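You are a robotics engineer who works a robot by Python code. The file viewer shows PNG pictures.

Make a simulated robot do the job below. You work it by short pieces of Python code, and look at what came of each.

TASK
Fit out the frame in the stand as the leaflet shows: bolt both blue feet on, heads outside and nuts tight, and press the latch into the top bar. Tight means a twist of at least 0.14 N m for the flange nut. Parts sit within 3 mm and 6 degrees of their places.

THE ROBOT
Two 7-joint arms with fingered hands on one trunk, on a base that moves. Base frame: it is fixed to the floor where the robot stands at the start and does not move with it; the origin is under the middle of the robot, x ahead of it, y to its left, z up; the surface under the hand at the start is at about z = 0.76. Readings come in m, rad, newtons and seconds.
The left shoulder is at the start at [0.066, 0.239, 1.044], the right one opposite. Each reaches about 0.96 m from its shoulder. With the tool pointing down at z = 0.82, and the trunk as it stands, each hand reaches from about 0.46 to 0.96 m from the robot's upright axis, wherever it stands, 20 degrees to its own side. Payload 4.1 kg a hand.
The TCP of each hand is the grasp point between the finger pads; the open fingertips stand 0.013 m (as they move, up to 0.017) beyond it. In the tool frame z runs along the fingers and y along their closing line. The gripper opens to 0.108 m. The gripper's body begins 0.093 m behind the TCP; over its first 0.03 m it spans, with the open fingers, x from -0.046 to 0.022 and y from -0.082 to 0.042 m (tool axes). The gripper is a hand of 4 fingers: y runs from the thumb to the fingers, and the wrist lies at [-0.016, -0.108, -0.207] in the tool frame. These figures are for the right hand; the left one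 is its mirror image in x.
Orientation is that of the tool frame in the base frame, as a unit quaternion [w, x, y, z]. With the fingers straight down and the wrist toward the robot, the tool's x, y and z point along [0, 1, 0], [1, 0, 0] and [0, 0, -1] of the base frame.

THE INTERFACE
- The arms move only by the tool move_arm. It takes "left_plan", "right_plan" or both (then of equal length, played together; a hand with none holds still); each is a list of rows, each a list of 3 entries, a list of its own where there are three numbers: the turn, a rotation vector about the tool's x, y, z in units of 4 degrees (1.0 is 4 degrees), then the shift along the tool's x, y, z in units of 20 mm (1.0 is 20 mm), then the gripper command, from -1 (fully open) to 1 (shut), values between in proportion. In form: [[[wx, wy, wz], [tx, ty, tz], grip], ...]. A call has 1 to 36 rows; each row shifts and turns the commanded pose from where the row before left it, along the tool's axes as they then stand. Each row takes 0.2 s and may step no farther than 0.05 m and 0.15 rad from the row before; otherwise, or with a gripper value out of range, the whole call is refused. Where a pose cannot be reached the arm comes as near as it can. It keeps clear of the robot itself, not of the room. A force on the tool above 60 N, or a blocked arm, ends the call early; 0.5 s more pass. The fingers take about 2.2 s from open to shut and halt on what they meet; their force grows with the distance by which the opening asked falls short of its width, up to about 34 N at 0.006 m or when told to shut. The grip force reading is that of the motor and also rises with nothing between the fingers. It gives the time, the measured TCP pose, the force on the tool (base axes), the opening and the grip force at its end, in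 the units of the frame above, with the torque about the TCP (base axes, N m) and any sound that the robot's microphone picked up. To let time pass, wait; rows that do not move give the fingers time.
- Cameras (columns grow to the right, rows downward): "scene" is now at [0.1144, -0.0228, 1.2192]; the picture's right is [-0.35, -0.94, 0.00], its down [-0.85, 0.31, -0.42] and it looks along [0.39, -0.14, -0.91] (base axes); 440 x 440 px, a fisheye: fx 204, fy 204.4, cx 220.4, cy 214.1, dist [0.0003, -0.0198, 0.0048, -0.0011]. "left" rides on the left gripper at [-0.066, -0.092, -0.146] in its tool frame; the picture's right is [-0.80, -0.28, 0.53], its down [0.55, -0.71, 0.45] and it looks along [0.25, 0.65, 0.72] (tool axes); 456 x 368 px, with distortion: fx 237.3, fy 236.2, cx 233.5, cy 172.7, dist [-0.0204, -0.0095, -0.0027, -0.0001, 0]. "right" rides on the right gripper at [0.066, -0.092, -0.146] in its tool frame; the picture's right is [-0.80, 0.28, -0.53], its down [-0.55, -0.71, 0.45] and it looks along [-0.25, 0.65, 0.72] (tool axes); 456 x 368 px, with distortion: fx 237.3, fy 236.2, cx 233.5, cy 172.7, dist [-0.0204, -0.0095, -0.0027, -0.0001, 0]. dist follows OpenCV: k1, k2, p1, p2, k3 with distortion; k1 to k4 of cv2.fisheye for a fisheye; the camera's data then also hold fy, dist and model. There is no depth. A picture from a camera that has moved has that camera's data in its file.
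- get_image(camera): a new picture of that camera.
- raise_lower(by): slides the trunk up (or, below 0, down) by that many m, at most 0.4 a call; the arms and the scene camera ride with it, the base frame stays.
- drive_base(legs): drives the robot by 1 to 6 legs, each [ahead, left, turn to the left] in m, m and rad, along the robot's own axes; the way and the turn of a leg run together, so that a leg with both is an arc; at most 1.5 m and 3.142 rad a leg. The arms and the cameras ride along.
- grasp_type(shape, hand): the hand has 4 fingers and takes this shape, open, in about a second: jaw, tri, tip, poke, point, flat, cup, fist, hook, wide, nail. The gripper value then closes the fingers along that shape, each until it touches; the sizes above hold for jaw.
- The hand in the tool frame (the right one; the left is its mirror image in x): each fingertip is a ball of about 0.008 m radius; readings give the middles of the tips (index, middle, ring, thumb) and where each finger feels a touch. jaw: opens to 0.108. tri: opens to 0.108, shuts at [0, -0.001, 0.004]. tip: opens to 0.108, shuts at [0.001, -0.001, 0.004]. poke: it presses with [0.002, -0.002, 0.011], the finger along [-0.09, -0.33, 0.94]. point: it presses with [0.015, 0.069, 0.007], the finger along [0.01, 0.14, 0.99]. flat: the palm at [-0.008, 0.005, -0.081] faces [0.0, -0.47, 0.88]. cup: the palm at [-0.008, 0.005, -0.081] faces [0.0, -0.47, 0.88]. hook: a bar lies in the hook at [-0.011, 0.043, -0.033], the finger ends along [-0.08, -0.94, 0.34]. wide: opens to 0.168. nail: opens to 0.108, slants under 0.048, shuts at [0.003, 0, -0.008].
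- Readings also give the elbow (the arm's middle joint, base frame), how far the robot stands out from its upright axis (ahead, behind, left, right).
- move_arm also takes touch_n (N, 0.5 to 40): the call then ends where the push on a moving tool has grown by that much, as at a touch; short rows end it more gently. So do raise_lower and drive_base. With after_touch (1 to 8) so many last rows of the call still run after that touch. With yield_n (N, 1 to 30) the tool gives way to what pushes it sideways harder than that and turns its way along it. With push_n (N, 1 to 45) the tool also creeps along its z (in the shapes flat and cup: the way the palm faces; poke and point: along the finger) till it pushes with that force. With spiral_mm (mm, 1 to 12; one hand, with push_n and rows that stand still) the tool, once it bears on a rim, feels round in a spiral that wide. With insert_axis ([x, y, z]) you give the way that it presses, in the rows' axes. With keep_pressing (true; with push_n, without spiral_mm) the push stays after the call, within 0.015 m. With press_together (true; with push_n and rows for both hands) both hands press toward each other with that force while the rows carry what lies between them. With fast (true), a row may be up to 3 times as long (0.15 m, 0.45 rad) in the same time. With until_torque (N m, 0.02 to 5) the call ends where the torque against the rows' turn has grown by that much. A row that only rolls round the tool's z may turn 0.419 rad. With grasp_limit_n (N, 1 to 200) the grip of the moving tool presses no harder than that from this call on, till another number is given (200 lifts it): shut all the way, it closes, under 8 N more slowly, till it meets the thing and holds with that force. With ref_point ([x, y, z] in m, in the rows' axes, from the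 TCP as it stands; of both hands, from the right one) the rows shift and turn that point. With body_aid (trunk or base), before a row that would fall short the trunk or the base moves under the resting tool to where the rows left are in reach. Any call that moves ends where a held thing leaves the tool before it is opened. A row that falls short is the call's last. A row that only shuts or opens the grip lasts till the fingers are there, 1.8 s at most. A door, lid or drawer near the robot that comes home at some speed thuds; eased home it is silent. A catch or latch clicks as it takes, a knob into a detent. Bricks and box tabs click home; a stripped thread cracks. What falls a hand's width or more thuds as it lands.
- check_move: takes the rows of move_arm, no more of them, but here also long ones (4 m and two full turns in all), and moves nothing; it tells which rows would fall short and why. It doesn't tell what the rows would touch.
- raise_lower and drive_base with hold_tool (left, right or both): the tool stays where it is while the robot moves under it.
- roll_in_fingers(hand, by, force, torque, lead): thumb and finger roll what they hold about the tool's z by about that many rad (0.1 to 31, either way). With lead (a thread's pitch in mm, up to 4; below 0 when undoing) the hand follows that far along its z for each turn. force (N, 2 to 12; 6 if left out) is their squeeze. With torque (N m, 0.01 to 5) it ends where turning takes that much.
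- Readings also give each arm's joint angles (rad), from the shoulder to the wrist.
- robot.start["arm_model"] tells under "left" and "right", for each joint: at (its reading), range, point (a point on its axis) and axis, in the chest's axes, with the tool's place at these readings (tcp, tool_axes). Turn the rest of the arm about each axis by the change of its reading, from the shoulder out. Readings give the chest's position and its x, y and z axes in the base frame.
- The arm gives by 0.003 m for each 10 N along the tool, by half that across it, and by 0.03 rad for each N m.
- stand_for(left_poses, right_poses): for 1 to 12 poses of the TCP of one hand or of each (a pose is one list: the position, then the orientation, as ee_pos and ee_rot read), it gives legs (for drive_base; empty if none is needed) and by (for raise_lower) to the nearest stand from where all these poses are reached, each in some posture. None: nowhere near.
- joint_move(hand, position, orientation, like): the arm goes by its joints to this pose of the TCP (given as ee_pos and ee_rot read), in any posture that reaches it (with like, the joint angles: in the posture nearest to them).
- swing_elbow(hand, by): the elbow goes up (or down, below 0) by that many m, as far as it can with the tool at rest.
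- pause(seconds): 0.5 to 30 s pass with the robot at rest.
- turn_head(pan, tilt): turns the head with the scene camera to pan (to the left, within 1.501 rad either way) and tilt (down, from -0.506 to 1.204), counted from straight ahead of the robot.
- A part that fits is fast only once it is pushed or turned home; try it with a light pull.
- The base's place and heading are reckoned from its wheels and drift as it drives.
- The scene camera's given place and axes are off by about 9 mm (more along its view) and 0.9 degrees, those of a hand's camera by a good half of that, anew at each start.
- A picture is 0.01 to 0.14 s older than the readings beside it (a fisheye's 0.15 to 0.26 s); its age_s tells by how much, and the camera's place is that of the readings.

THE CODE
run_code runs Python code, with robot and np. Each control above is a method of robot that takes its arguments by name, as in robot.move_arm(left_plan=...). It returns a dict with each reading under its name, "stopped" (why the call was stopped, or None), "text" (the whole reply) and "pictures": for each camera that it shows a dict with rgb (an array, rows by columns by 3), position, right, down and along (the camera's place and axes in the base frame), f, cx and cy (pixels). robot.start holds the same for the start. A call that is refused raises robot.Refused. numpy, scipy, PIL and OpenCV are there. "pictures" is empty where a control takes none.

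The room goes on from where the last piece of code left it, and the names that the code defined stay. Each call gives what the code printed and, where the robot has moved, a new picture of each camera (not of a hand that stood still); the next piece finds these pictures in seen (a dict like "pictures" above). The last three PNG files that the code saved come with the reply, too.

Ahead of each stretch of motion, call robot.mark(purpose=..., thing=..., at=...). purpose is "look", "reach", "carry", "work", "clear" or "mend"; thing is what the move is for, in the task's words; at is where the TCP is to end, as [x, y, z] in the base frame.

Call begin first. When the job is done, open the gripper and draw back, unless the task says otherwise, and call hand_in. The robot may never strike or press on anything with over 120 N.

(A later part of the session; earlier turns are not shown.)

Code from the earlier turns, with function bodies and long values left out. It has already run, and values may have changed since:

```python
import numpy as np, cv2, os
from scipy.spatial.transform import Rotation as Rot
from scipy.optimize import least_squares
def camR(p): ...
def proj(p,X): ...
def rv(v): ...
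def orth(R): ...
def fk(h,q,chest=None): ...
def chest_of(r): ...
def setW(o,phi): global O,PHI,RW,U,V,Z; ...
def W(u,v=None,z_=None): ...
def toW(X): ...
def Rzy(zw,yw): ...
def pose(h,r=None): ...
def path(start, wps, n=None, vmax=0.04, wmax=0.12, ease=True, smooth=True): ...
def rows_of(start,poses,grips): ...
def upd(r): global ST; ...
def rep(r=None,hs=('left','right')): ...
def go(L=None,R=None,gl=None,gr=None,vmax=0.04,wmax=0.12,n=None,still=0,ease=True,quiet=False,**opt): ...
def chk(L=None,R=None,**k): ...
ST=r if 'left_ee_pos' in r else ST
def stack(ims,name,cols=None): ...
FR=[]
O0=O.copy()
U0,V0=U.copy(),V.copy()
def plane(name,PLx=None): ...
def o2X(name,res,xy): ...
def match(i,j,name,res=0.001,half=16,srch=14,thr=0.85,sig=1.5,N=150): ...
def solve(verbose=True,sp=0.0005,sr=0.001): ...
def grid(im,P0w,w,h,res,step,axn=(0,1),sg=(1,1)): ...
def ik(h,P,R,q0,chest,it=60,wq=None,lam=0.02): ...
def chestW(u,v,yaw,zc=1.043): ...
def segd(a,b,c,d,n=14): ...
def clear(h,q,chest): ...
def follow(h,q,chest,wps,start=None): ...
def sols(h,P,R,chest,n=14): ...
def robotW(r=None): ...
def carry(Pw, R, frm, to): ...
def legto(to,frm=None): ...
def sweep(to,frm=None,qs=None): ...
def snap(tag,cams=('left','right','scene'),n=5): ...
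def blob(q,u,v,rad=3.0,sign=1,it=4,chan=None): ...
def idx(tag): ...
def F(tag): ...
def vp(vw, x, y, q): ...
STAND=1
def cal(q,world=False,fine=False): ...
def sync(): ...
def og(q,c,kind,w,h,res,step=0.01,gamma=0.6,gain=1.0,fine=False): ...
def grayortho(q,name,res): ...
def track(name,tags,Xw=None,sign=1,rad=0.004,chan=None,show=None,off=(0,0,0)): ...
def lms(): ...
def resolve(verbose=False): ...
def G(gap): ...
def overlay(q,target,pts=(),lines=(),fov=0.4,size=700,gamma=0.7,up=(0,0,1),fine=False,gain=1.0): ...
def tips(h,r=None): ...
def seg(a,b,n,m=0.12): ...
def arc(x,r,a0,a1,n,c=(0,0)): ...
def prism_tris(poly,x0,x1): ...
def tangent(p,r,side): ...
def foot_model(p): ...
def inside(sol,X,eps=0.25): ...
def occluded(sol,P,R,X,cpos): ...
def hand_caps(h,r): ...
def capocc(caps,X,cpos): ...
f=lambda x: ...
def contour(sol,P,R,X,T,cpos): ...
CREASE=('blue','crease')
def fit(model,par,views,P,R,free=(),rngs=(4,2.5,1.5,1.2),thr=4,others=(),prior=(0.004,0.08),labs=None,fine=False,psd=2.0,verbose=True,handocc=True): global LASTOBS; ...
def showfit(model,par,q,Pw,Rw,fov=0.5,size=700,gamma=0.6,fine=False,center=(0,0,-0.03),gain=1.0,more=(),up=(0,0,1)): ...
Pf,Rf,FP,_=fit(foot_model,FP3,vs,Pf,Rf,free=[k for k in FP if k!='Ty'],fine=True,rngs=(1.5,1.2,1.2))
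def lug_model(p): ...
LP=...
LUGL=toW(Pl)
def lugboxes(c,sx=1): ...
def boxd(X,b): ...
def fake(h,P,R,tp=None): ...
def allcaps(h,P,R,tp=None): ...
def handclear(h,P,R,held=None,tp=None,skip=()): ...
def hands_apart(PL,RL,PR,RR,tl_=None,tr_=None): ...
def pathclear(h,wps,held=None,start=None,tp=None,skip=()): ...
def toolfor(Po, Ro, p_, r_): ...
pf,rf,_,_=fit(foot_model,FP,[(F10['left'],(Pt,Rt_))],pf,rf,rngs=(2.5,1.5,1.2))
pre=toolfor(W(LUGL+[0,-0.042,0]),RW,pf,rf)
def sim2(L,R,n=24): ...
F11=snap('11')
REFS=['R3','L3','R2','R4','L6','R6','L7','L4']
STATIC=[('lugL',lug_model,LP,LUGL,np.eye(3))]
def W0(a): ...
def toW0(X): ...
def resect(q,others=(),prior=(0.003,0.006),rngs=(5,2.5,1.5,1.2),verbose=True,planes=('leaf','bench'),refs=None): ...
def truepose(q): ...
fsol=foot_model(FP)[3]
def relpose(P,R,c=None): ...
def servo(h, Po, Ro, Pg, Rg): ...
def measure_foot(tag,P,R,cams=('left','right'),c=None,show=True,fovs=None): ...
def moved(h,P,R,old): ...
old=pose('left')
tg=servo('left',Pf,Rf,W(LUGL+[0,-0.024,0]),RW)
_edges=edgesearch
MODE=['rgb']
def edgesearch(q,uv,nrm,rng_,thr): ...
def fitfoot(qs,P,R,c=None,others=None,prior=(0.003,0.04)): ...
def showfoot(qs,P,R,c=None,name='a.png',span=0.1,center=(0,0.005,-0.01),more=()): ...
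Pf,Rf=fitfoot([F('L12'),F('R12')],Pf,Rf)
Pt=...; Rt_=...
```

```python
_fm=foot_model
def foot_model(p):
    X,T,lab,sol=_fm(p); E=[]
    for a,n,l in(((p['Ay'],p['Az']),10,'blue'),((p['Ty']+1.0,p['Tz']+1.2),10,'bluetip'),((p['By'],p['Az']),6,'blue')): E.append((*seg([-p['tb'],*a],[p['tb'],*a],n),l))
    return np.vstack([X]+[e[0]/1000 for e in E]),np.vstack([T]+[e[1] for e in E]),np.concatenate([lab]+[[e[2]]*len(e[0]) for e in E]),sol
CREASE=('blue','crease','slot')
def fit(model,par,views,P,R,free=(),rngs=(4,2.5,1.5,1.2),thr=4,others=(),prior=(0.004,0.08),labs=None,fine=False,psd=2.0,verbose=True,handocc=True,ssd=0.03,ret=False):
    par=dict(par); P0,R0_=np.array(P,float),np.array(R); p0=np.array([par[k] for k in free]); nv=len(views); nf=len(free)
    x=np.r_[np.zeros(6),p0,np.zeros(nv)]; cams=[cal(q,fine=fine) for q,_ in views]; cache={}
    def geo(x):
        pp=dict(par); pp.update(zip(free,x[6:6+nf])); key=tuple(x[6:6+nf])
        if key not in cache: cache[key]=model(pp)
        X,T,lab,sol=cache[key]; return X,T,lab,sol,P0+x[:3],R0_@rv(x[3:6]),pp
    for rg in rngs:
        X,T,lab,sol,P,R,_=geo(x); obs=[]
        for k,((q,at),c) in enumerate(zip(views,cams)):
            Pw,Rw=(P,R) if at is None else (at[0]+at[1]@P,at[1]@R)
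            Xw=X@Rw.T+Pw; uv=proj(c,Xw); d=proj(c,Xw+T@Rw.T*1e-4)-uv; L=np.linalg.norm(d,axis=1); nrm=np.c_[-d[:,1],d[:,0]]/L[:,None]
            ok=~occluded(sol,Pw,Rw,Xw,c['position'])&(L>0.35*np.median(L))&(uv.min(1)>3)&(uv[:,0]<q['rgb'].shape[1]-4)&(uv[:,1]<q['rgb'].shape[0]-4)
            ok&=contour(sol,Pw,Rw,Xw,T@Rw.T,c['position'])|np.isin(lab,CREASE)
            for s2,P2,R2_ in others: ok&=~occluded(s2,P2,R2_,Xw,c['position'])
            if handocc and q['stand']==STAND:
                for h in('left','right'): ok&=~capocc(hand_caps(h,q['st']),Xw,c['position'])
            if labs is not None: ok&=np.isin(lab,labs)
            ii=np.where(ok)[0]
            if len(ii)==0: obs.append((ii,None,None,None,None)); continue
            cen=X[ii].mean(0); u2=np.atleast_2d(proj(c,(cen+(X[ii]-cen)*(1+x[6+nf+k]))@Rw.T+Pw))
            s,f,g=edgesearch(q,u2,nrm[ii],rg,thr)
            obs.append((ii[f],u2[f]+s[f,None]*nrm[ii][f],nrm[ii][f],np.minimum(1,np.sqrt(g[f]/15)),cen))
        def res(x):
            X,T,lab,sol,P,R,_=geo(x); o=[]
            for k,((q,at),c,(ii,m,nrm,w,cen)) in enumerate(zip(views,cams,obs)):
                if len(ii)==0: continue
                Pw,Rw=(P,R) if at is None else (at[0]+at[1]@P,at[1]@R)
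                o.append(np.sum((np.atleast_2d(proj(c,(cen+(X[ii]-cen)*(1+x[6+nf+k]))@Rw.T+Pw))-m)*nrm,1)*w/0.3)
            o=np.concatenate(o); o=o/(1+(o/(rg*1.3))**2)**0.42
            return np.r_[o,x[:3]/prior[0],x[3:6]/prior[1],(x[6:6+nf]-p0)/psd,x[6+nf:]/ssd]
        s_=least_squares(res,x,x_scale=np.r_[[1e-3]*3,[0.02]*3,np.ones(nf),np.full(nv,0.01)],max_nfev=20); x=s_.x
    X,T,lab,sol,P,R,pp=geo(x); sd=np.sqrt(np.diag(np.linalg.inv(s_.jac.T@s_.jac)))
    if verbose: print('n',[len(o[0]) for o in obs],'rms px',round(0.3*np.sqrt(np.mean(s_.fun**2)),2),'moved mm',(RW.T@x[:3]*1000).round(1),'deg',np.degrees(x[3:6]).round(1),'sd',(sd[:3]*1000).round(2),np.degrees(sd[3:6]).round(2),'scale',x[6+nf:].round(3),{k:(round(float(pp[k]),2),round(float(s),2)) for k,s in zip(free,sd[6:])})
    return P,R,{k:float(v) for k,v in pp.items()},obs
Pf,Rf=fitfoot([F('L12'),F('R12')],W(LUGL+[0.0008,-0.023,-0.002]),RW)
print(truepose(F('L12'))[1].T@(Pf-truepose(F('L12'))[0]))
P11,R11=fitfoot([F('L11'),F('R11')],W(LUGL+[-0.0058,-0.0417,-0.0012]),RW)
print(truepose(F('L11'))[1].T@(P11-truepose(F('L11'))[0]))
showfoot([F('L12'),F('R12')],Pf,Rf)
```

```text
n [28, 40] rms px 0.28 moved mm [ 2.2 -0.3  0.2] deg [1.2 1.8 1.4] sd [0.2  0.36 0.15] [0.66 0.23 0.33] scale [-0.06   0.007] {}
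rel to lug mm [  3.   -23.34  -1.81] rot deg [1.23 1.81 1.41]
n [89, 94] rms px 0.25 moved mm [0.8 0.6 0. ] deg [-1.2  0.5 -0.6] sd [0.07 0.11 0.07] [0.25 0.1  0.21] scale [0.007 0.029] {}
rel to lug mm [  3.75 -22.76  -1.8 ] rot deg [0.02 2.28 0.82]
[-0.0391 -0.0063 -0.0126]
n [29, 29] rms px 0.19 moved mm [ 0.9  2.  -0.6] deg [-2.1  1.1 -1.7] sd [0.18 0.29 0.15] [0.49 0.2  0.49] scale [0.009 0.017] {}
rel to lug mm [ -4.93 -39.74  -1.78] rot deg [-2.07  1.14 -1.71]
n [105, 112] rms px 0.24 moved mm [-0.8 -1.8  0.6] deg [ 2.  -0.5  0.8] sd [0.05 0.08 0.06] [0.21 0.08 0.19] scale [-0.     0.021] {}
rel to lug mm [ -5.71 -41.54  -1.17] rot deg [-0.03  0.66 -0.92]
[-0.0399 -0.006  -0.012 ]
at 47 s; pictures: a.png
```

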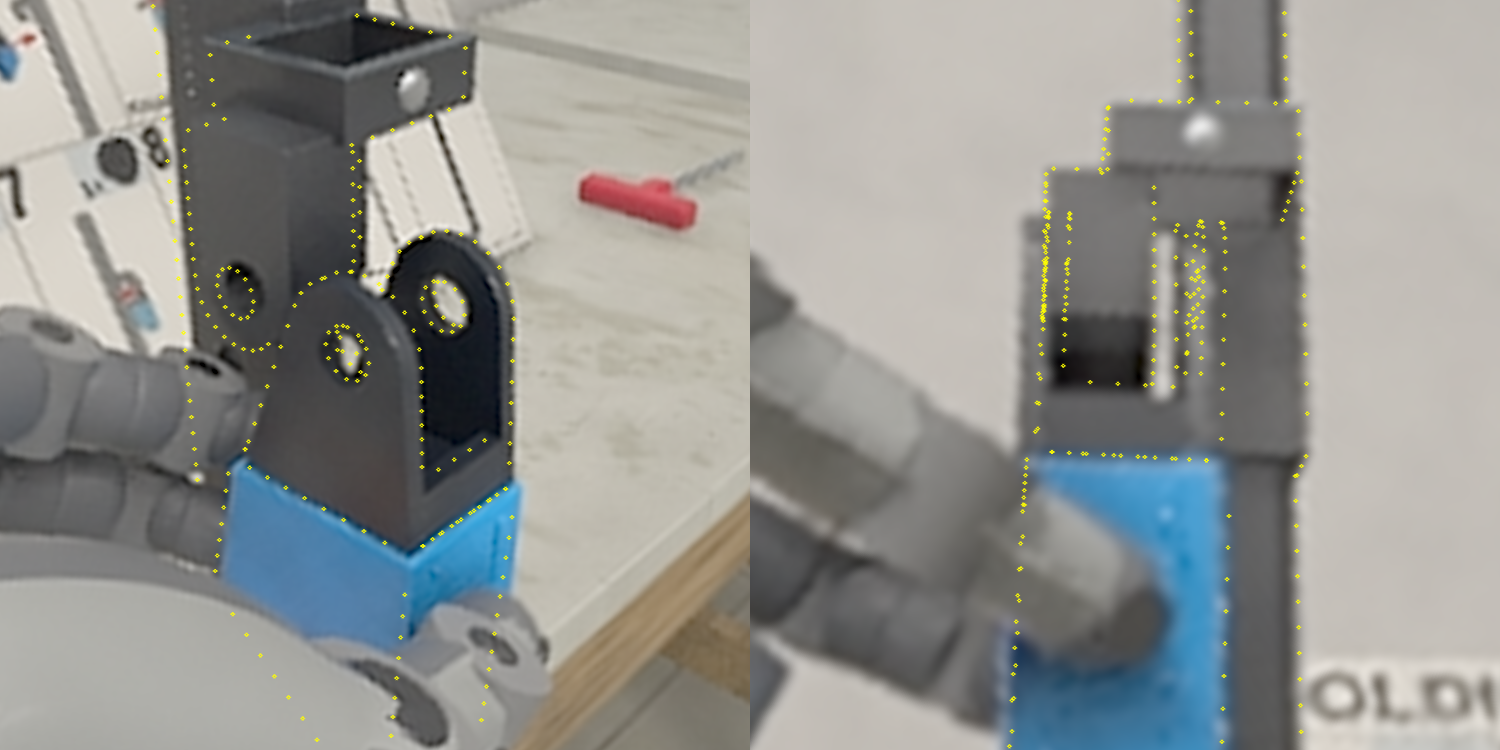

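```python
_lm=lug_model
def lug_model(p):
    X,T,lab,sol=_lm(p); sx=p['sx']; E=[seg([sx*p['b0'],p['bf'],p['top']+1],[sx*p['b0'],p['bf'],p['bz']-1],4),seg([-sx*p['t'],-p['r'],0],[-sx*p['t'],-p['r'],p['top']],6),seg([sx*p['b1'],p['bf'],p['top']+1],[sx*p['b1'],p['bf'],p['bz']-1],4)]
    keep=~((lab=='post')&((X[:,2]>0.075)|(X[:,2]<-0.06)))
    return np.vstack([X[keep]]+[e[0]/1000 for e in E]),np.vstack([T[keep]]+[e[1] for e in E]),np.concatenate([lab[keep]]+[['crease']*len(e[0]) for e in E]),sol
STATIC[0]=('lugL',lug_model,LP,LUGL,np.eye(3))
import types
NPE=[5]
def _mk():
    pass
src_rs='''
def resect(q,others=(),prior=(0.002,0.004),rngs=(4,2.5,1.5,1.2),verbose=True,planes=('leaf','bench'),refs=None,npe=None):
    i=[k for k,x in enumerate(FR) if x is q][0]; sc=q['cam']=='scene'
    if '_pts' not in q:
        Xs=[];uvs=[]
        for t in (refs or REFS):
            j=idx(t)
            if j==i: continue
            for nm in planes:
                m=match(i,j,nm,{'bench':0.002 if sc else 0.0012,'leaf':0.002 if sc else 0.001}[nm],srch=12,half=14,thr=0.82 if sc else 0.87,N=60)
                if not m: continue
                c=cal(FR[j],world=True,fine=True); P0,ax,ay,_,_=plane(nm); n=np.cross(ax,ay); d=m['rj']@camR(c).T
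                X=c['position']+d*(((P0-c['position'])@n)/(d@n))[:,None]; Xs.append(toW0(X)); uvs.append(m['ui'])
        q['_pts']=(np.vstack(Xs),np.vstack(uvs)) if Xs else (np.zeros((0,3)),np.zeros((0,2)))
    Xs,uvs=q['_pts']; npt=len(Xs); Xs=W(Xs) if npt else Xs
    e=np.zeros(6); q2=dict(q); ms=[(m(p_),W(P_),RW@R_) for _,m,p_,P_,R_ in STATIC]
    for it,rg in enumerate(rngs):
        wp=min(1,np.sqrt((npe or NPE[0])/max(npt,1)))
        q2['e']=e; c=cal(q2,fine=True); EX=[];EM=[];EN=[];EW=[]
        for (X,T,lab,sol),Pw,Rw in ms:
            Xw=X@Rw.T+Pw; cc=(Xw-c['position'])@camR(c); front=(cc[:,2]>0.6*np.linalg.norm(cc,axis=1))|sc
            if front.mean()<0.2: continue
            uv=proj(c,Xw); d=proj(c,Xw+T@Rw.T*1e-4)-uv; L=np.linalg.norm(d,axis=1); nrm=np.c_[-d[:,1],d[:,0]]/L[:,None]
            ok=~occluded(sol,Pw,Rw,Xw,c['position'])&(L>0.35*np.median(L))&(uv.min(1)>3)&(uv[:,0]<q['rgb'].shape[1]-4)&(uv[:,1]<q['rgb'].shape[0]-4)&(contour(sol,Pw,Rw,Xw,T@Rw.T,c['position'])|np.isin(lab,CREASE))&front
            for s2,P2,R2_ in others:
                for dd in([0,0,0],0.002*c['right'],-0.002*c['right'],0.002*c['down'],-0.002*c['down']): ok&=~occluded(s2,P2+dd,R2_,Xw,c['position'])
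            if q['stand']==STAND:
                for h in('left','right'): ok&=~capocc(hand_caps(h,q['st']),Xw,c['position'])
            ii=np.where(ok)[0]
            if len(ii)==0: continue
            s,f,g=edgesearch(q,uv[ii],nrm[ii],rg,2.5); ii=ii[f]
            EX.append(Xw[ii]); EM.append(uv[ii]+s[f,None]*nrm[ii]); EN.append(nrm[ii]); EW.append(np.minimum(1,np.sqrt(g[f]/10))*np.where(lab[ii]=='post',0.5,1))
        ne=sum(len(x) for x in EX)
        if ne>1: EX,EM,EN,EW=np.vstack(EX),np.vstack(EM),np.vstack(EN),np.concatenate(EW)
        if ne<15: wp=min(1,np.sqrt(40/max(npt,1)))
        def res(e,det=False):
            q2['e']=e; c=cal(q2,fine=True); a=b=np.zeros(0)
            if npt: a=(proj(c,Xs)-uvs).ravel()/0.3; a=wp*a/(1+(a/3)**2)**0.42
            if ne>1: b=np.sum((proj(c,EX)-EM)*EN,1)*EW/0.3; b=b/(1+(b/(rg*1.5))**2)**0.42
            if det: return (round(0.3*np.sqrt(np.mean(a**2))/wp,2) if npt else None),(round(0.3*np.sqrt(np.mean(b**2)),2) if ne>1 else None)
            return np.r_[a,b,e[:3]/prior[0],e[3:]/prior[1]]
        s_=least_squares(res,e,x_scale=0.002,max_nfev=20); e=s_.x
    q['e']=e
    if verbose:
        a,b=cal(q),cal(q,fine=True); msg=''
        if not sc:
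            P,R=pose(q['cam'],q['st']); Pn,Rn=truepose(q); msg=f"TCP err W mm {(RW.T@(Pn-P)*1000).round(1)} rot mrad {(RW.T@Rot.from_matrix(Rn@R.T).as_rotvec()*1000).round(1)}"
        print(q['tag'],'pts',npt,'edges',ne,'rms',*res(e,True),msg)
'''
exec(src_rs)
for t,(P,R) in(('11',(P11,R11)),('12',(W(LUGL+[0.0012,-0.0235,-0.0015]),RW))):
    for c in'LR': resect(F(c+t),others=[(fsol,P,R)])
    Pf,Rf,_,_=fit(foot_model,FP,[(F('L'+t),None),(F('R'+t),None)],P,R,fine=True,others=[(lug_model(LP)[3],W(LUGL),RW)],rngs=(2,1.5,1.2),prior=(0.002,0.02)); relpose(Pf,Rf)
    print(truepose(F('L'+t))[1].T@(Pf-truepose(F('L'+t))[0]))
showfoot([F('L12'),F('R12')],Pf,Rf)
```

```text
L11 pts 221 edges 102 rms 0.46 0.3 TCP err W mm [ 2.1  5.9 -2.9] rot mrad [-0.9 -2.   2. ]
R11 pts 174 edges 148 rms 0.1 0.26 TCP err W mm [ 0.5 -1.  -0.9] rot mrad [ 0.4 -0.8  1.7]
n [107, 112] rms px 0.27 moved mm [-0.1 -0.2  1.3] deg [-0.2 -0.   0.2] sd [0.05 0.08 0.07] [0.21 0.08 0.17] scale [-0.016  0.028] {}
rel to lug mm [ -5.78 -41.76   0.13] rot deg [-0.23  0.65 -0.75]
[-0.0406 -0.01   -0.0181]
L12 pts 235 edges 92 rms 0.52 0.33 TCP err W mm [ 4.3  7.2 -2.6] rot mrad [-1.7 -0.9  4.9]
R12 pts 179 edges 99 rms 0.11 0.22 TCP err W mm [ 0.4 -0.1 -1. ] rot mrad [ 0.2 -1.1  0.9]
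n [102, 119] rms px 0.25 moved mm [-0.3 -0.3  1.4] deg [ 0.2 -0.   0.6] sd [0.04 0.08 0.07] [0.21 0.07 0.16] scale [-0.047  0.035] {}
rel to lug mm [  0.93 -23.79  -0.1 ] rot deg [ 0.2  -0.03  0.62]
[-0.0395 -0.0123 -0.0215]
at 47 s; pictures: a.png
```

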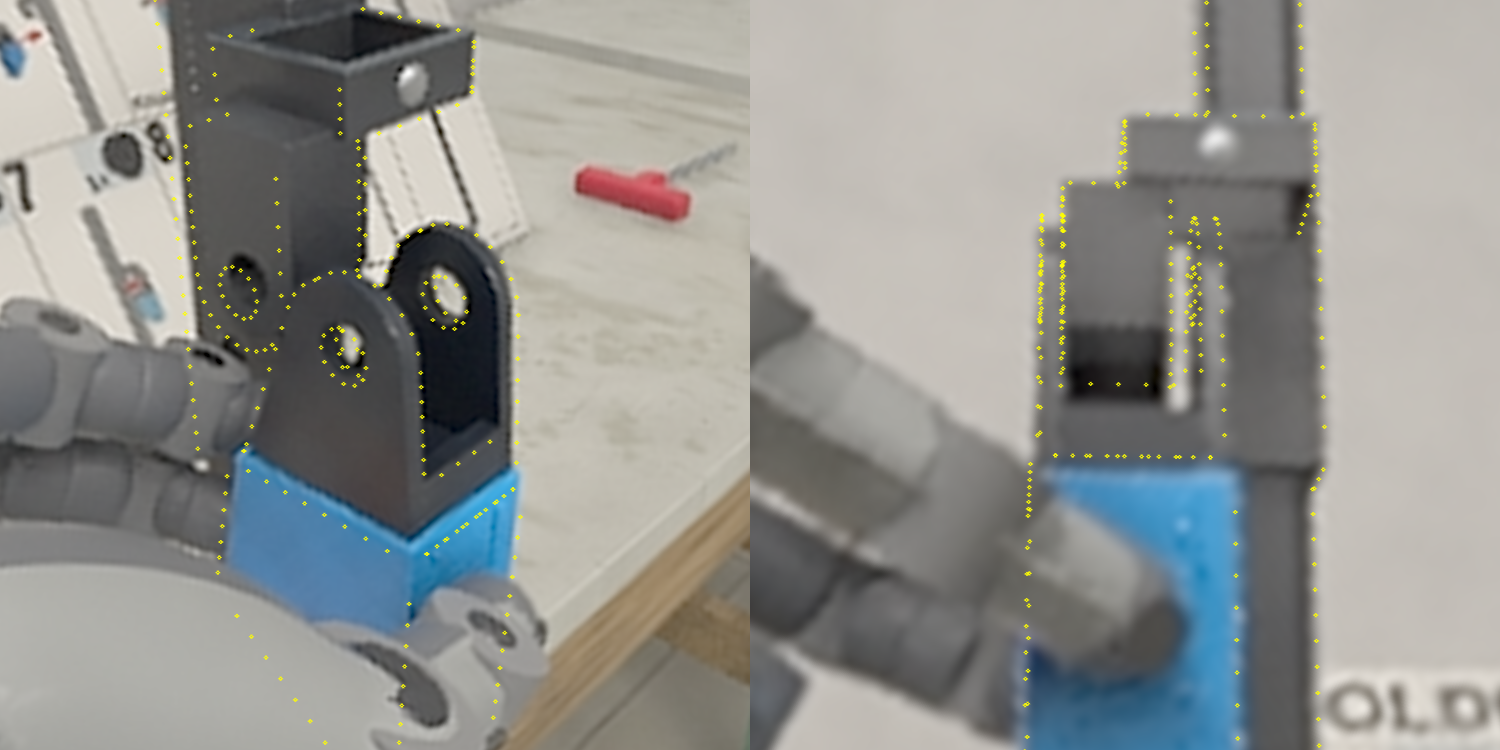

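```python
src_rs2=src_rs.replace("rngs=(4,2.5,1.5,1.2)","rngs=(0,1.8,1.2)").replace("for (X,T,lab,sol),Pw,Rw in ms:","for (X,T,lab,sol),Pw,Rw in (ms if rg else []):")
exec(src_rs2); NPE[0]=25
ims=[]
for t in('L11','L12'):
    P,R=(P11,R11) if t=='L11' else (W(LUGL+[0.0012,-0.0235,-0.0015]),RW)
    for rg in((0,),(0,1.8,1.2)):
        resect(F(t),others=[(fsol,P,R)],rngs=rg)
        ims.append(showfit(lug_model,LP,F(t),W(LUGL),RW,0.42,700,0.5,True,(0.005,0,0.012),1.2))
stack(ims,'a.png',2)
```

```text
L11 pts 221 edges 0 rms 0.11 None TCP err W mm [-2.3  1.3 -0.9] rot mrad [-1.1  1.1  0.3]
L11 pts 221 edges 119 rms 0.12 0.24 TCP err W mm [-2.9  2.  -1.2] rot mrad [-0.8  0.4 -1.7]
L12 pts 235 edges 0 rms 0.12 None TCP err W mm [-1.3  1.9 -0.8] rot mrad [-1.   3.2  0.3]
L12 pts 235 edges 104 rms 0.12 0.23 TCP err W mm [-2.   2.6 -0.6] rot mrad [-1.7  3.2 -1.9]
at 47 s; pictures: a.png
```

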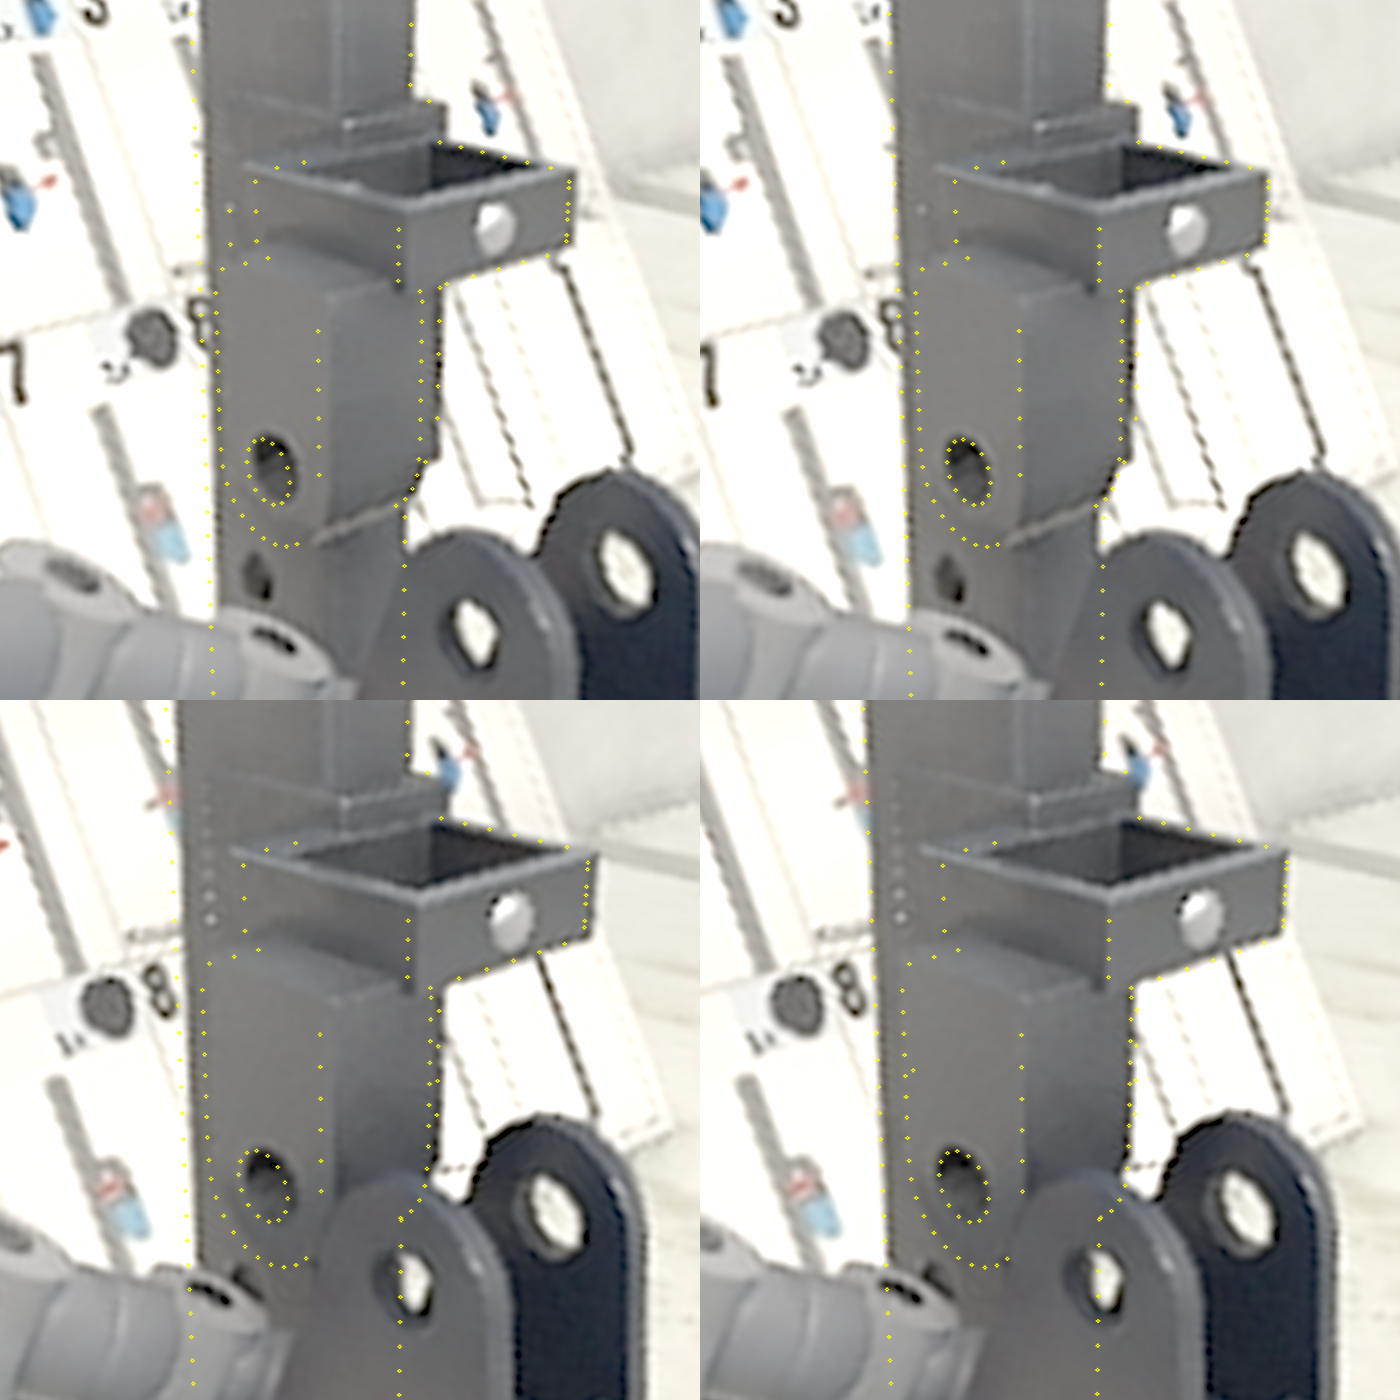

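```python
LS=(lug_model(LP)[3],W(LUGL),RW)
for t,(P,R) in(('11',(P11,R11)),('12',(W(LUGL+[0.0012,-0.0235,-0.0015]),RW))):
    resect(F('R'+t),others=[(fsol,P,R)])
    Pf,Rf,_,_=fit(foot_model,FP,[(F('L'+t),None),(F('R'+t),None)],P,R,fine=True,others=[LS],rngs=(2,1.5,1.2),prior=(0.002,0.02)); relpose(Pf,Rf)
    print(truepose(F('L'+t))[1].T@(Pf-truepose(F('L'+t))[0]))
showfoot([F('L12'),F('R12')],Pf,Rf)
```

```text
R11 pts 174 edges 146 rms 0.08 0.26 TCP err W mm [ 0.3 -0.6 -0.8] rot mrad [0.7 0.  1.2]
n [105, 112] rms px 0.25 moved mm [-0.2 -0.1  0.1] deg [ 0.4 -0.1 -0.1] sd [0.05 0.08 0.06] [0.2  0.08 0.18] scale [-0.003  0.02 ] {}
rel to lug mm [ -5.9  -41.66  -1.05] rot deg [ 0.33  0.57 -1.04]
[-0.04   -0.0063 -0.0124]
R12 pts 179 edges 98 rms 0.09 0.22 TCP err W mm [ 0.4 -0.3 -1. ] rot mrad [ 0.6 -0.2  1.1]
n [101, 131] rms px 0.22 moved mm [-0.3  0.6  0.2] deg [ 0.5 -0.1  0.1] sd [0.04 0.08 0.06] [0.19 0.07 0.16] scale [-0.003  0.039] {}
rel to lug mm [  0.94 -22.93  -1.27] rot deg [ 0.47 -0.05  0.07]
[-0.0392 -0.0073 -0.0143]
at 47 s; pictures: a.png
```

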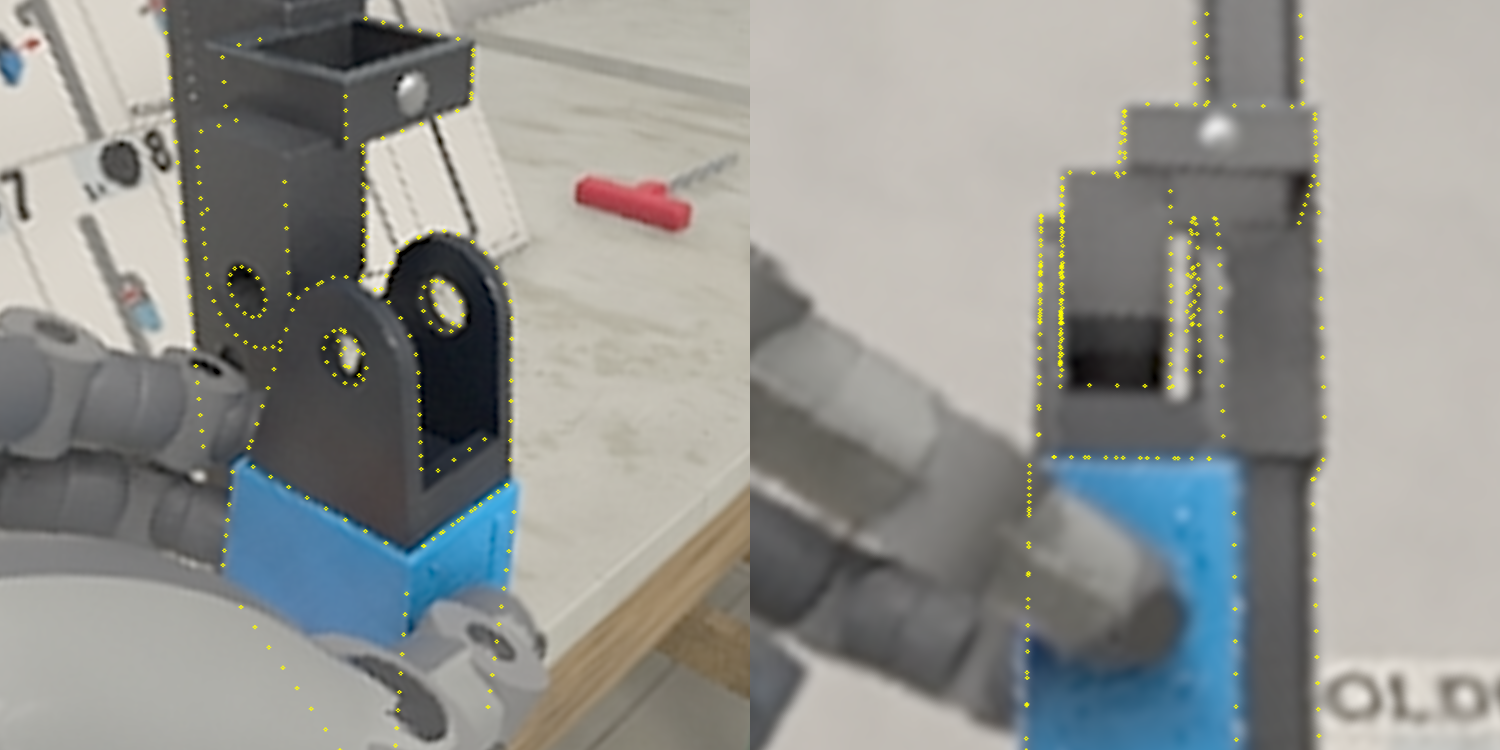

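```python
FP.update(tb=13.4,to=12.2,gi=9.3); fsol=foot_model(FP)[3]
def measure_foot(tag,P,R,cams=('left','right'),c=None,rngs=(2.5,1.5,1.2),more=()):
    fs=snap(tag,cams); c=LUGL if c is None else c; lp=LP if c[0]<0.2 else dict(LP,sx=-1.); ls=(lug_model(lp)[3],W(c),RW)
    oth=[(m(p_)[3],P_,R_) for m,p_,P_,R_ in more]
    for q in fs.values(): resect(q,others=[(fsol,P,R)]+oth)
    P,R,_,_=fit(foot_model,FP,[(q,None) for q in fs.values()],P,R,fine=True,others=[ls]+oth,rngs=rngs,prior=(0.002,0.02)); relpose(P,R,c)
    showfoot(list(fs.values()),P,R,c,more=more); return P,R
old=pose('left')
w1=servo('left',Pf,Rf,W(LUGL+[-0.0001,-0.0215,-0.0005]),Rf); w2=servo('left',Pf,Rf,W(LUGL+[-0.0001,0,0]),Rf)
robot.mark(purpose="carry", thing="first blue foot onto the left lug", at=w2[0].tolist())
kw=dict(left_plan=rows_of(old,[w1]+path(w1,[w2],5,ease=False),[1.0]*6))
r=upd(robot.move_arm(**kw,touch_n=4)); rep(r,['left']); print(r['text'][:200])
Pf,Rf=measure_foot('13',W(LUGL),Rf)
```

```text
t 48.7 stopped: None
  left W [-0.0241 -0.0143  0.9541] z [ 0.894  0.051 -0.445] y [-0.026  0.998  0.063] F [-0.5 -0.1 -0.4] T [ 0.01  0.02 -0.01] gap 0.032 gf 20.1 q [0.436, 0.218, -0.967, 2.108, -0.553, -1.429, 2.194]
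  * left_touch [[-0.0095, 0.0172, 0.0048], [0.0102, 0.0187, 0.0043], None, [0.0021, -0.0223, 0.0037]]
  * left joints allow a turn about the tool's z of [4.538, -0.698]
t: 48.7
left_ee_pos: [0.3854, 0.7996, 0.9541]
left_ee_rot: [0.522, -0.057, 0.848, 0.072]
left_force: [-0.5, -0.2, -0.4]
left_torque: [0.01, 0.02, -0.01]
left_finger_gap: 0.032
left_grip_force: 20.1
le
L13 pts 290 edges 84 rms 0.1 0.22 TCP err W mm [-2.6  2.7 -0. ] rot mrad [-1.5  1.9 -0.5]
R13 pts 170 edges 106 rms 0.08 0.23 TCP err W mm [ 0.4 -0.2 -0.3] rot mrad [-0.2  0.1  1.2]
n [78, 131] rms px 0.23 moved mm [1.  1.8 0. ] deg [-0.8  0.2  0.2] sd [0.05 0.09 0.07] [0.21 0.08 0.19] scale [-0.01   0.018] {}
rel to lug mm [0.95 1.79 0.01] rot deg [-0.33  0.11  0.23]
at 49 s; pictures: scene, left, a.png
```

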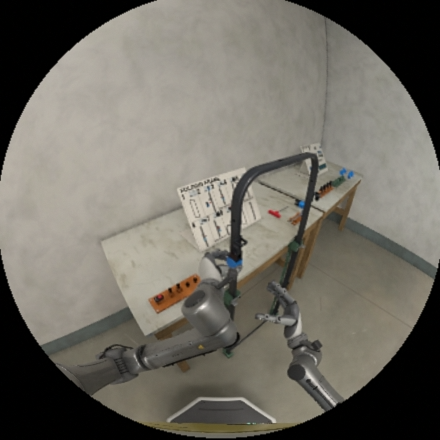

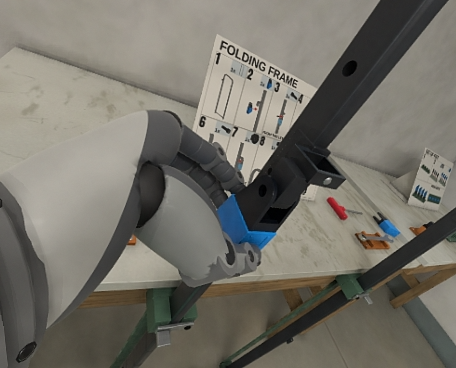

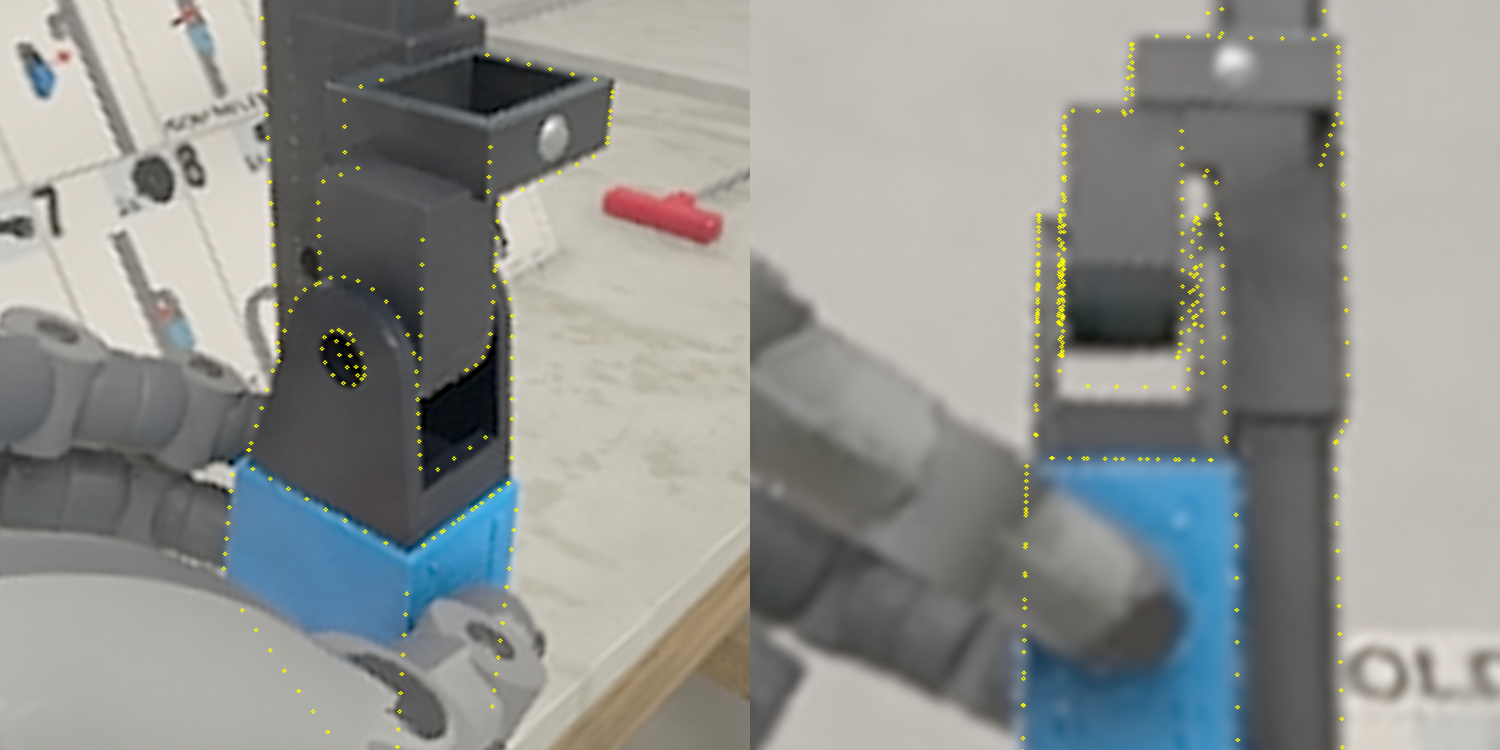

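```python
print((tips('left')-Pf)@Rf*1000)
a=np.radians(25); Rh=Rzy([0,np.cos(a),np.sin(a)],[1,0,0])
errR=truepose(F('R13'))[0]-pose('right')[0]
gc=np.array([0.0,-0.0025,-0.0575])      # middle of the pads on the foot
Ph=Pf+Rf@gc-Rh@np.array([0,-0.001,0.004])-errR
tpR=[[0.009,0.0285,0.004],[-0.01,0.029,0.004],[-0.027,-0.0075,-0.06],[-0.003,-0.030,0.003]]
preh=(Ph-Rh[:,2]*0.045,Rh)
for P_ in(preh[0],Ph): print(toW(P_),handclear('right',P_,Rh,tp=tpR),hands_apart(*truepose(F('L13')),P_,Rh,tr_=tpR))
chk(R=[preh,(Ph,Rh)])
print(follow('right',ST['right_joint angles'],chest_of(ST),[preh,(Ph,Rh)]))
ftp=foot_model(FP)[0]@Rf.T+Pf
for P_,R_ in path(pose('right'),[preh],6,ease=False): print(round(min(np.min(np.linalg.norm(ftp[:,None]-(a_+np.linspace(0,1,8)[:,None]*(b_-a_))[None],axis=2))-r_ for a_,b_,r_ in allcaps('right',P_,R_,tpR)[0]),3),hands_apart(*pose('left'),P_,R_,tr_=tpR),end=' ')
```

```text
[[  4.645   28.6121 -32.1016]
 [ -4.4297  31.4164 -49.6821]
 [-78.4071  -0.0786 -34.1273]
 [ -0.6203 -20.2417 -45.1416]]
[-0.0203 -0.0678  0.9171] (0.0433, 'f3-postL') (0.0216, 'th1-th1')
[-0.0203 -0.0271  0.9361] (0.0025, 'f3-postL') (0.0069, 'th1-th1')
6 rows: every row is in reach
[(array([-0.32, -0.24, -0.39,  2.06,  0.71,  0.15,  0.77]), np.float64(0.0), (np.float64(0.084), 'wr-lugL'), (array([-0.33, -0.53,  0.81]), array([-0.13, -0.25,  0.82]))), (array([-0.24, -0.35, -0.35,  2.01,  0.68,  0.09,  0.72]), np.float64(0.0), (np.float64(0.04), 'wr-lugL'), (array([-0.34, -0.48,  0.82]), array([-0.13, -0.21,  0.83])))]
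0.085 (0.0812, 'th1-f1') 0.072 (0.0686, 'th1-f1') 0.059 (0.0563, 'th1-f1') 0.046 (0.0437, 'th0-th1') 0.034 (0.0317, 'th0-th1') 0.022 (0.0213, 'th1-th1')
at 49 s; pictures: scene
```

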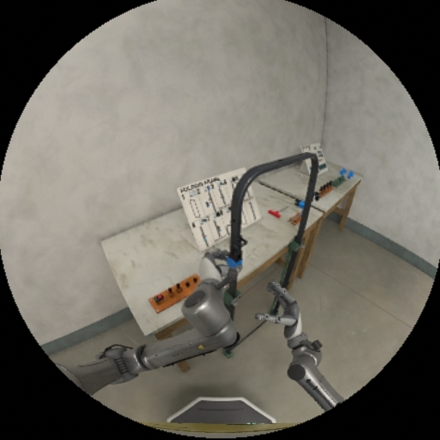

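```python
robot.mark(purpose="reach", thing="first blue foot (right hand takes it over on the lug)", at=Ph.tolist())
r=upd(robot.grasp_type(shape='tri',hand='right'))
go(R=preh,gr=G(0.043),vmax=0.02,n=7)
print(ST['right_fingertips'],toW(ST['right_elbow']),toW(ST['left_elbow']))
Pf,Rf=measure_foot('14',Pf,Rf)
Pt,Rt_=truepose(F('R14')); tp=np.array(ST['right_fingertips'])@Rt_.T+Pt
print('tips in foot axes after 45 mm',(tp+Rt_[:,2]*0.045-Pf)@Rf*1000)
stack([overlay(F(t),Pf+Rf@[0,-0.02,-0.05],[(x,0.008) for x in tp],fov=0.8,size=750,fine=True) for t in('L14','R14')],'b.png')
```

```text
t 52.1 stopped: None
  right W [-0.0214 -0.0673  0.9183] z [-0.003  0.904  0.428] y [1.    0.002 0.003] F [ 0.3 -0.5  0.4] T [-0.03 -0.01 -0.01] gap 0.0416 gf 0.1 q [-0.12, 0.225, -0.609, 2.142, 1.567, 0.599, 0.18]
  * left_touch [[-0.0091, 0.0175, 0.0049], [0.0109, 0.0188, 0.0034], None, [0.0019, -0.0214, 0.003]]
  * right joints allow a turn about the tool's z of [3.665, -6.283]
[[0.0092, 0.0283, 0.005], [-0.0107, 0.0298, 0.0038], [-0.0271, -0.0084, -0.0596], [-0.0016, -0.0291, 0.0031]] [-0.1623 -0.5918  0.7943] [-0.4766 -0.0509  0.8386]
L14 pts 307 edges 86 rms 0.11 0.22 TCP err W mm [-2.7  2.8 -0.1] rot mrad [-1.5  1.8 -0.5]
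R14 pts 27 edges 86 rms 0.14 0.24 TCP err W mm [ 0.4 -0.1  0.7] rot mrad [ 0.  -0.8 -2.2]
n [80, 45] rms px 0.23 moved mm [ 0.1  0.7 -0.4] deg [-0.2 -0.7  0.8] sd [0.1  0.13 0.08] [0.25 0.19 0.2 ] scale [-0.003  0.032] {}
rel to lug mm [ 1.07  2.53 -0.42] rot deg [-0.49 -0.54  1.  ]
tips in foot axes after 45 mm [[  27.3977   -6.2298  -45.9754]
 [  28.9204    1.3404  -64.4165]
 [ -10.3909  -47.8925 -106.5887]
 [ -30.0029   -2.2336  -56.1838]]
at 52 s; pictures: scene, right, a.png, b.png
```

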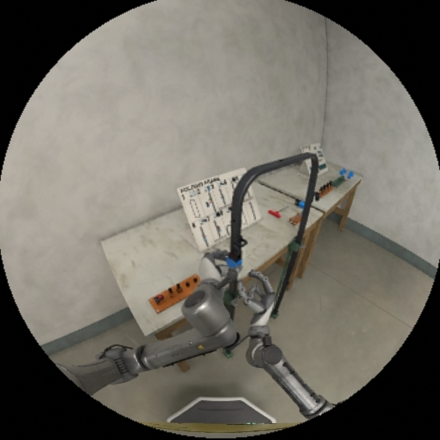

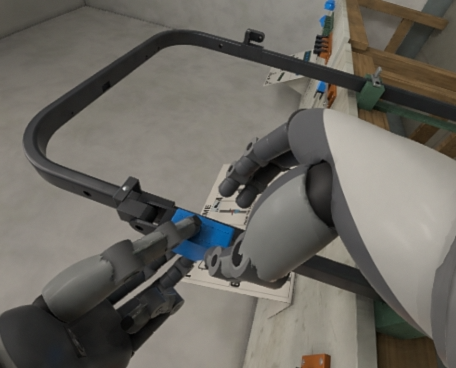

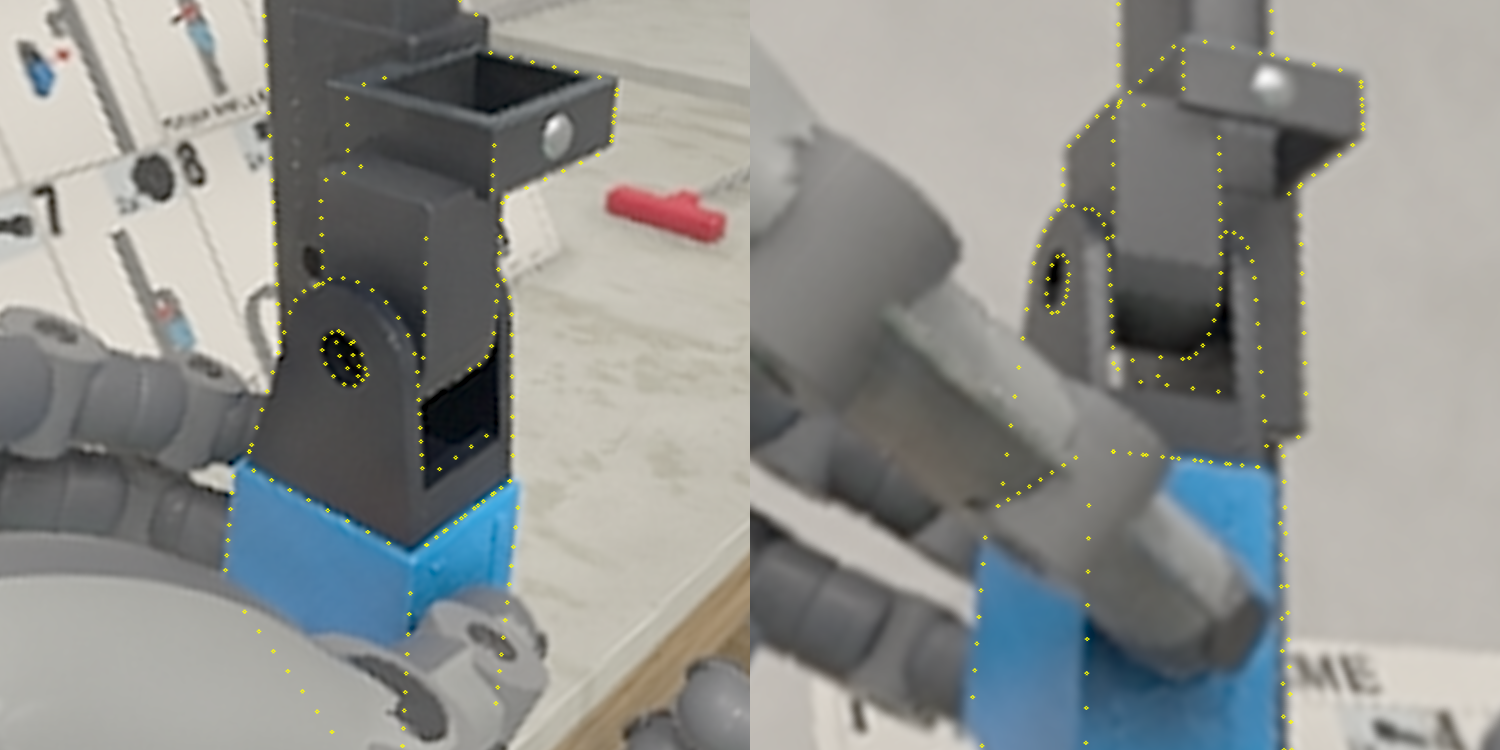

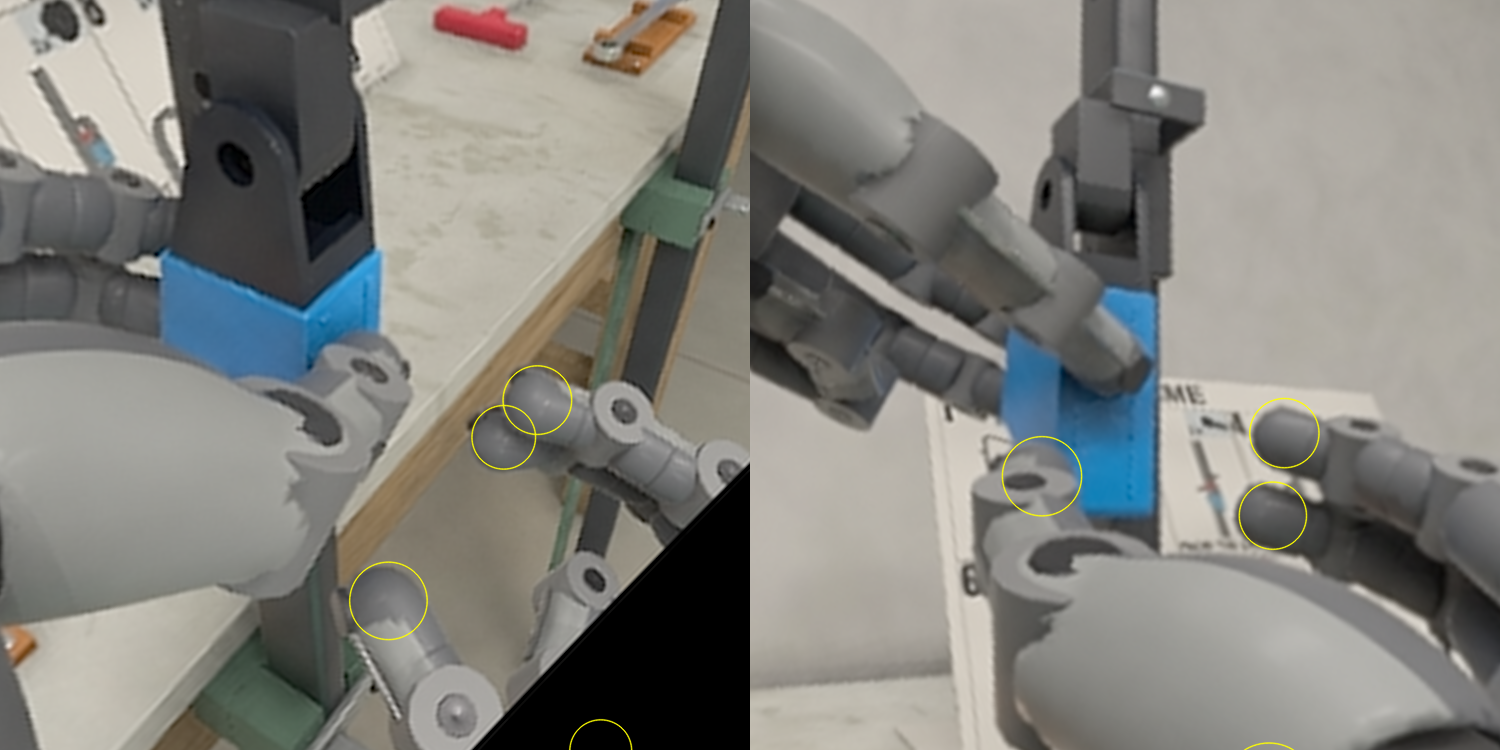

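```python
P,R=pose('right'); tgt=(P+Rt_[:,2]*0.045+RW@[0.0008,0.0003,-0.0017],R)
go(R=tgt,vmax=0.012,touch_n=4)
if not ST['stopped']:
    P,R=pose('right'); go(R=(P,R),gr=1.0,n=1,still=4,grasp_limit_n=25); rep(ST,['left']); print(ST['right_fingertips'])
Pf,Rf=measure_foot('15',Pf,Rf)
```

```text
t 54.6 stopped: None
  right W [-0.0196 -0.0271  0.9359] z [-0.003  0.904  0.428] y [1.    0.002 0.003] F [-1.  -1.1  0.8] T [-0.03  0.01 -0.05] gap 0.0423 gf 0.1 q [-0.002, 0.206, -0.625, 2.098, 1.686, 0.649, 0.077]
  * left_touch [[-0.0086, 0.0162, 0.0038], [0.0096, 0.0194, 0.004], None, [0.0021, -0.0223, 0.0037]]
  * right joints allow a turn about the tool's z of [0.873, -6.283]
t 56.7 stopped: None
  right W [-0.0195 -0.0271  0.9358] z [-0.003  0.904  0.428] y [1.    0.002 0.003] F [-0.2 -0.8  0.9] T [-0.01 -0.04 -0.07] gap 0.0204 gf 24.8 q [-0.002, 0.206, -0.625, 2.098, 1.684, 0.651, 0.077]
  * left_mean force [-0.36, 0.35, -0.3]
  * left_touch [[-0.0095, 0.0169, 0.0037], [0.0098, 0.0189, 0.004], None, [0.0019, -0.022, 0.0037]]
  * right_mean force [0.37, 0.09, 0.02]
  * right_touch [[0.0088, 0.0126, 0.0042], [-0.0099, 0.012, 0.0039], None, [-0.0005, -0.0153, 0.0029]]
  * right joints allow a turn about the tool's z of [0.873, -6.283]
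t 56.7 stopped: None
  left W [-0.0238 -0.0148  0.9542] z [ 0.894  0.052 -0.445] y [-0.028  0.998  0.062] F [-1.  -0.7 -1.3] T [-0.07 -0.01  0.02] gap 0.0322 gf 19.3 q [0.435, 0.218, -0.969, 2.108, -0.555, -1.429, 2.196]
  * left_mean force [-0.36, 0.35, -0.3]
  * left_touch [[-0.0095, 0.0169, 0.0037], [0.0098, 0.0189, 0.004], None, [0.0019, -0.022, 0.0037]]
  * right_mean force [0.37, 0.09, 0.02]
  * right_touch [[0.0088, 0.0126, 0.0042], [-0.0099, 0.012, 0.0039], None, [-0.0005, -0.0153, 0.0029]]
  * right joints allow a turn about the tool's z of [0.873, -6.283]
[[0.0081, 0.0175, 0.0038], [-0.0095, 0.0176, 0.0035], [-0.027, -0.0052, -0.069], [-0.001, -0.0201, 0.003]]
L15 pts 299 edges 86 rms 0.1 0.22 TCP err W mm [-2.8  2.7 -0.2] rot mrad [-1.1  1.8 -0.7]
R15 pts 23 edges 83 rms 0.13 0.23 TCP err W mm [ 0.6 -0.1 -1.1] rot mrad [ 0.8 -2.1 -1.2]
n [79, 21] rms px 0.2 moved mm [ 0.1 -0.5 -0.3] deg [0.6 1.2 0.2] sd [0.12 0.15 0.1 ] [0.26 0.23 0.22] scale [-0.006 -0.001] {}
rel to lug mm [ 1.22  2.   -0.68] rot deg [0.07 0.68 1.25]
at 57 s; pictures: scene, right, a.png
```

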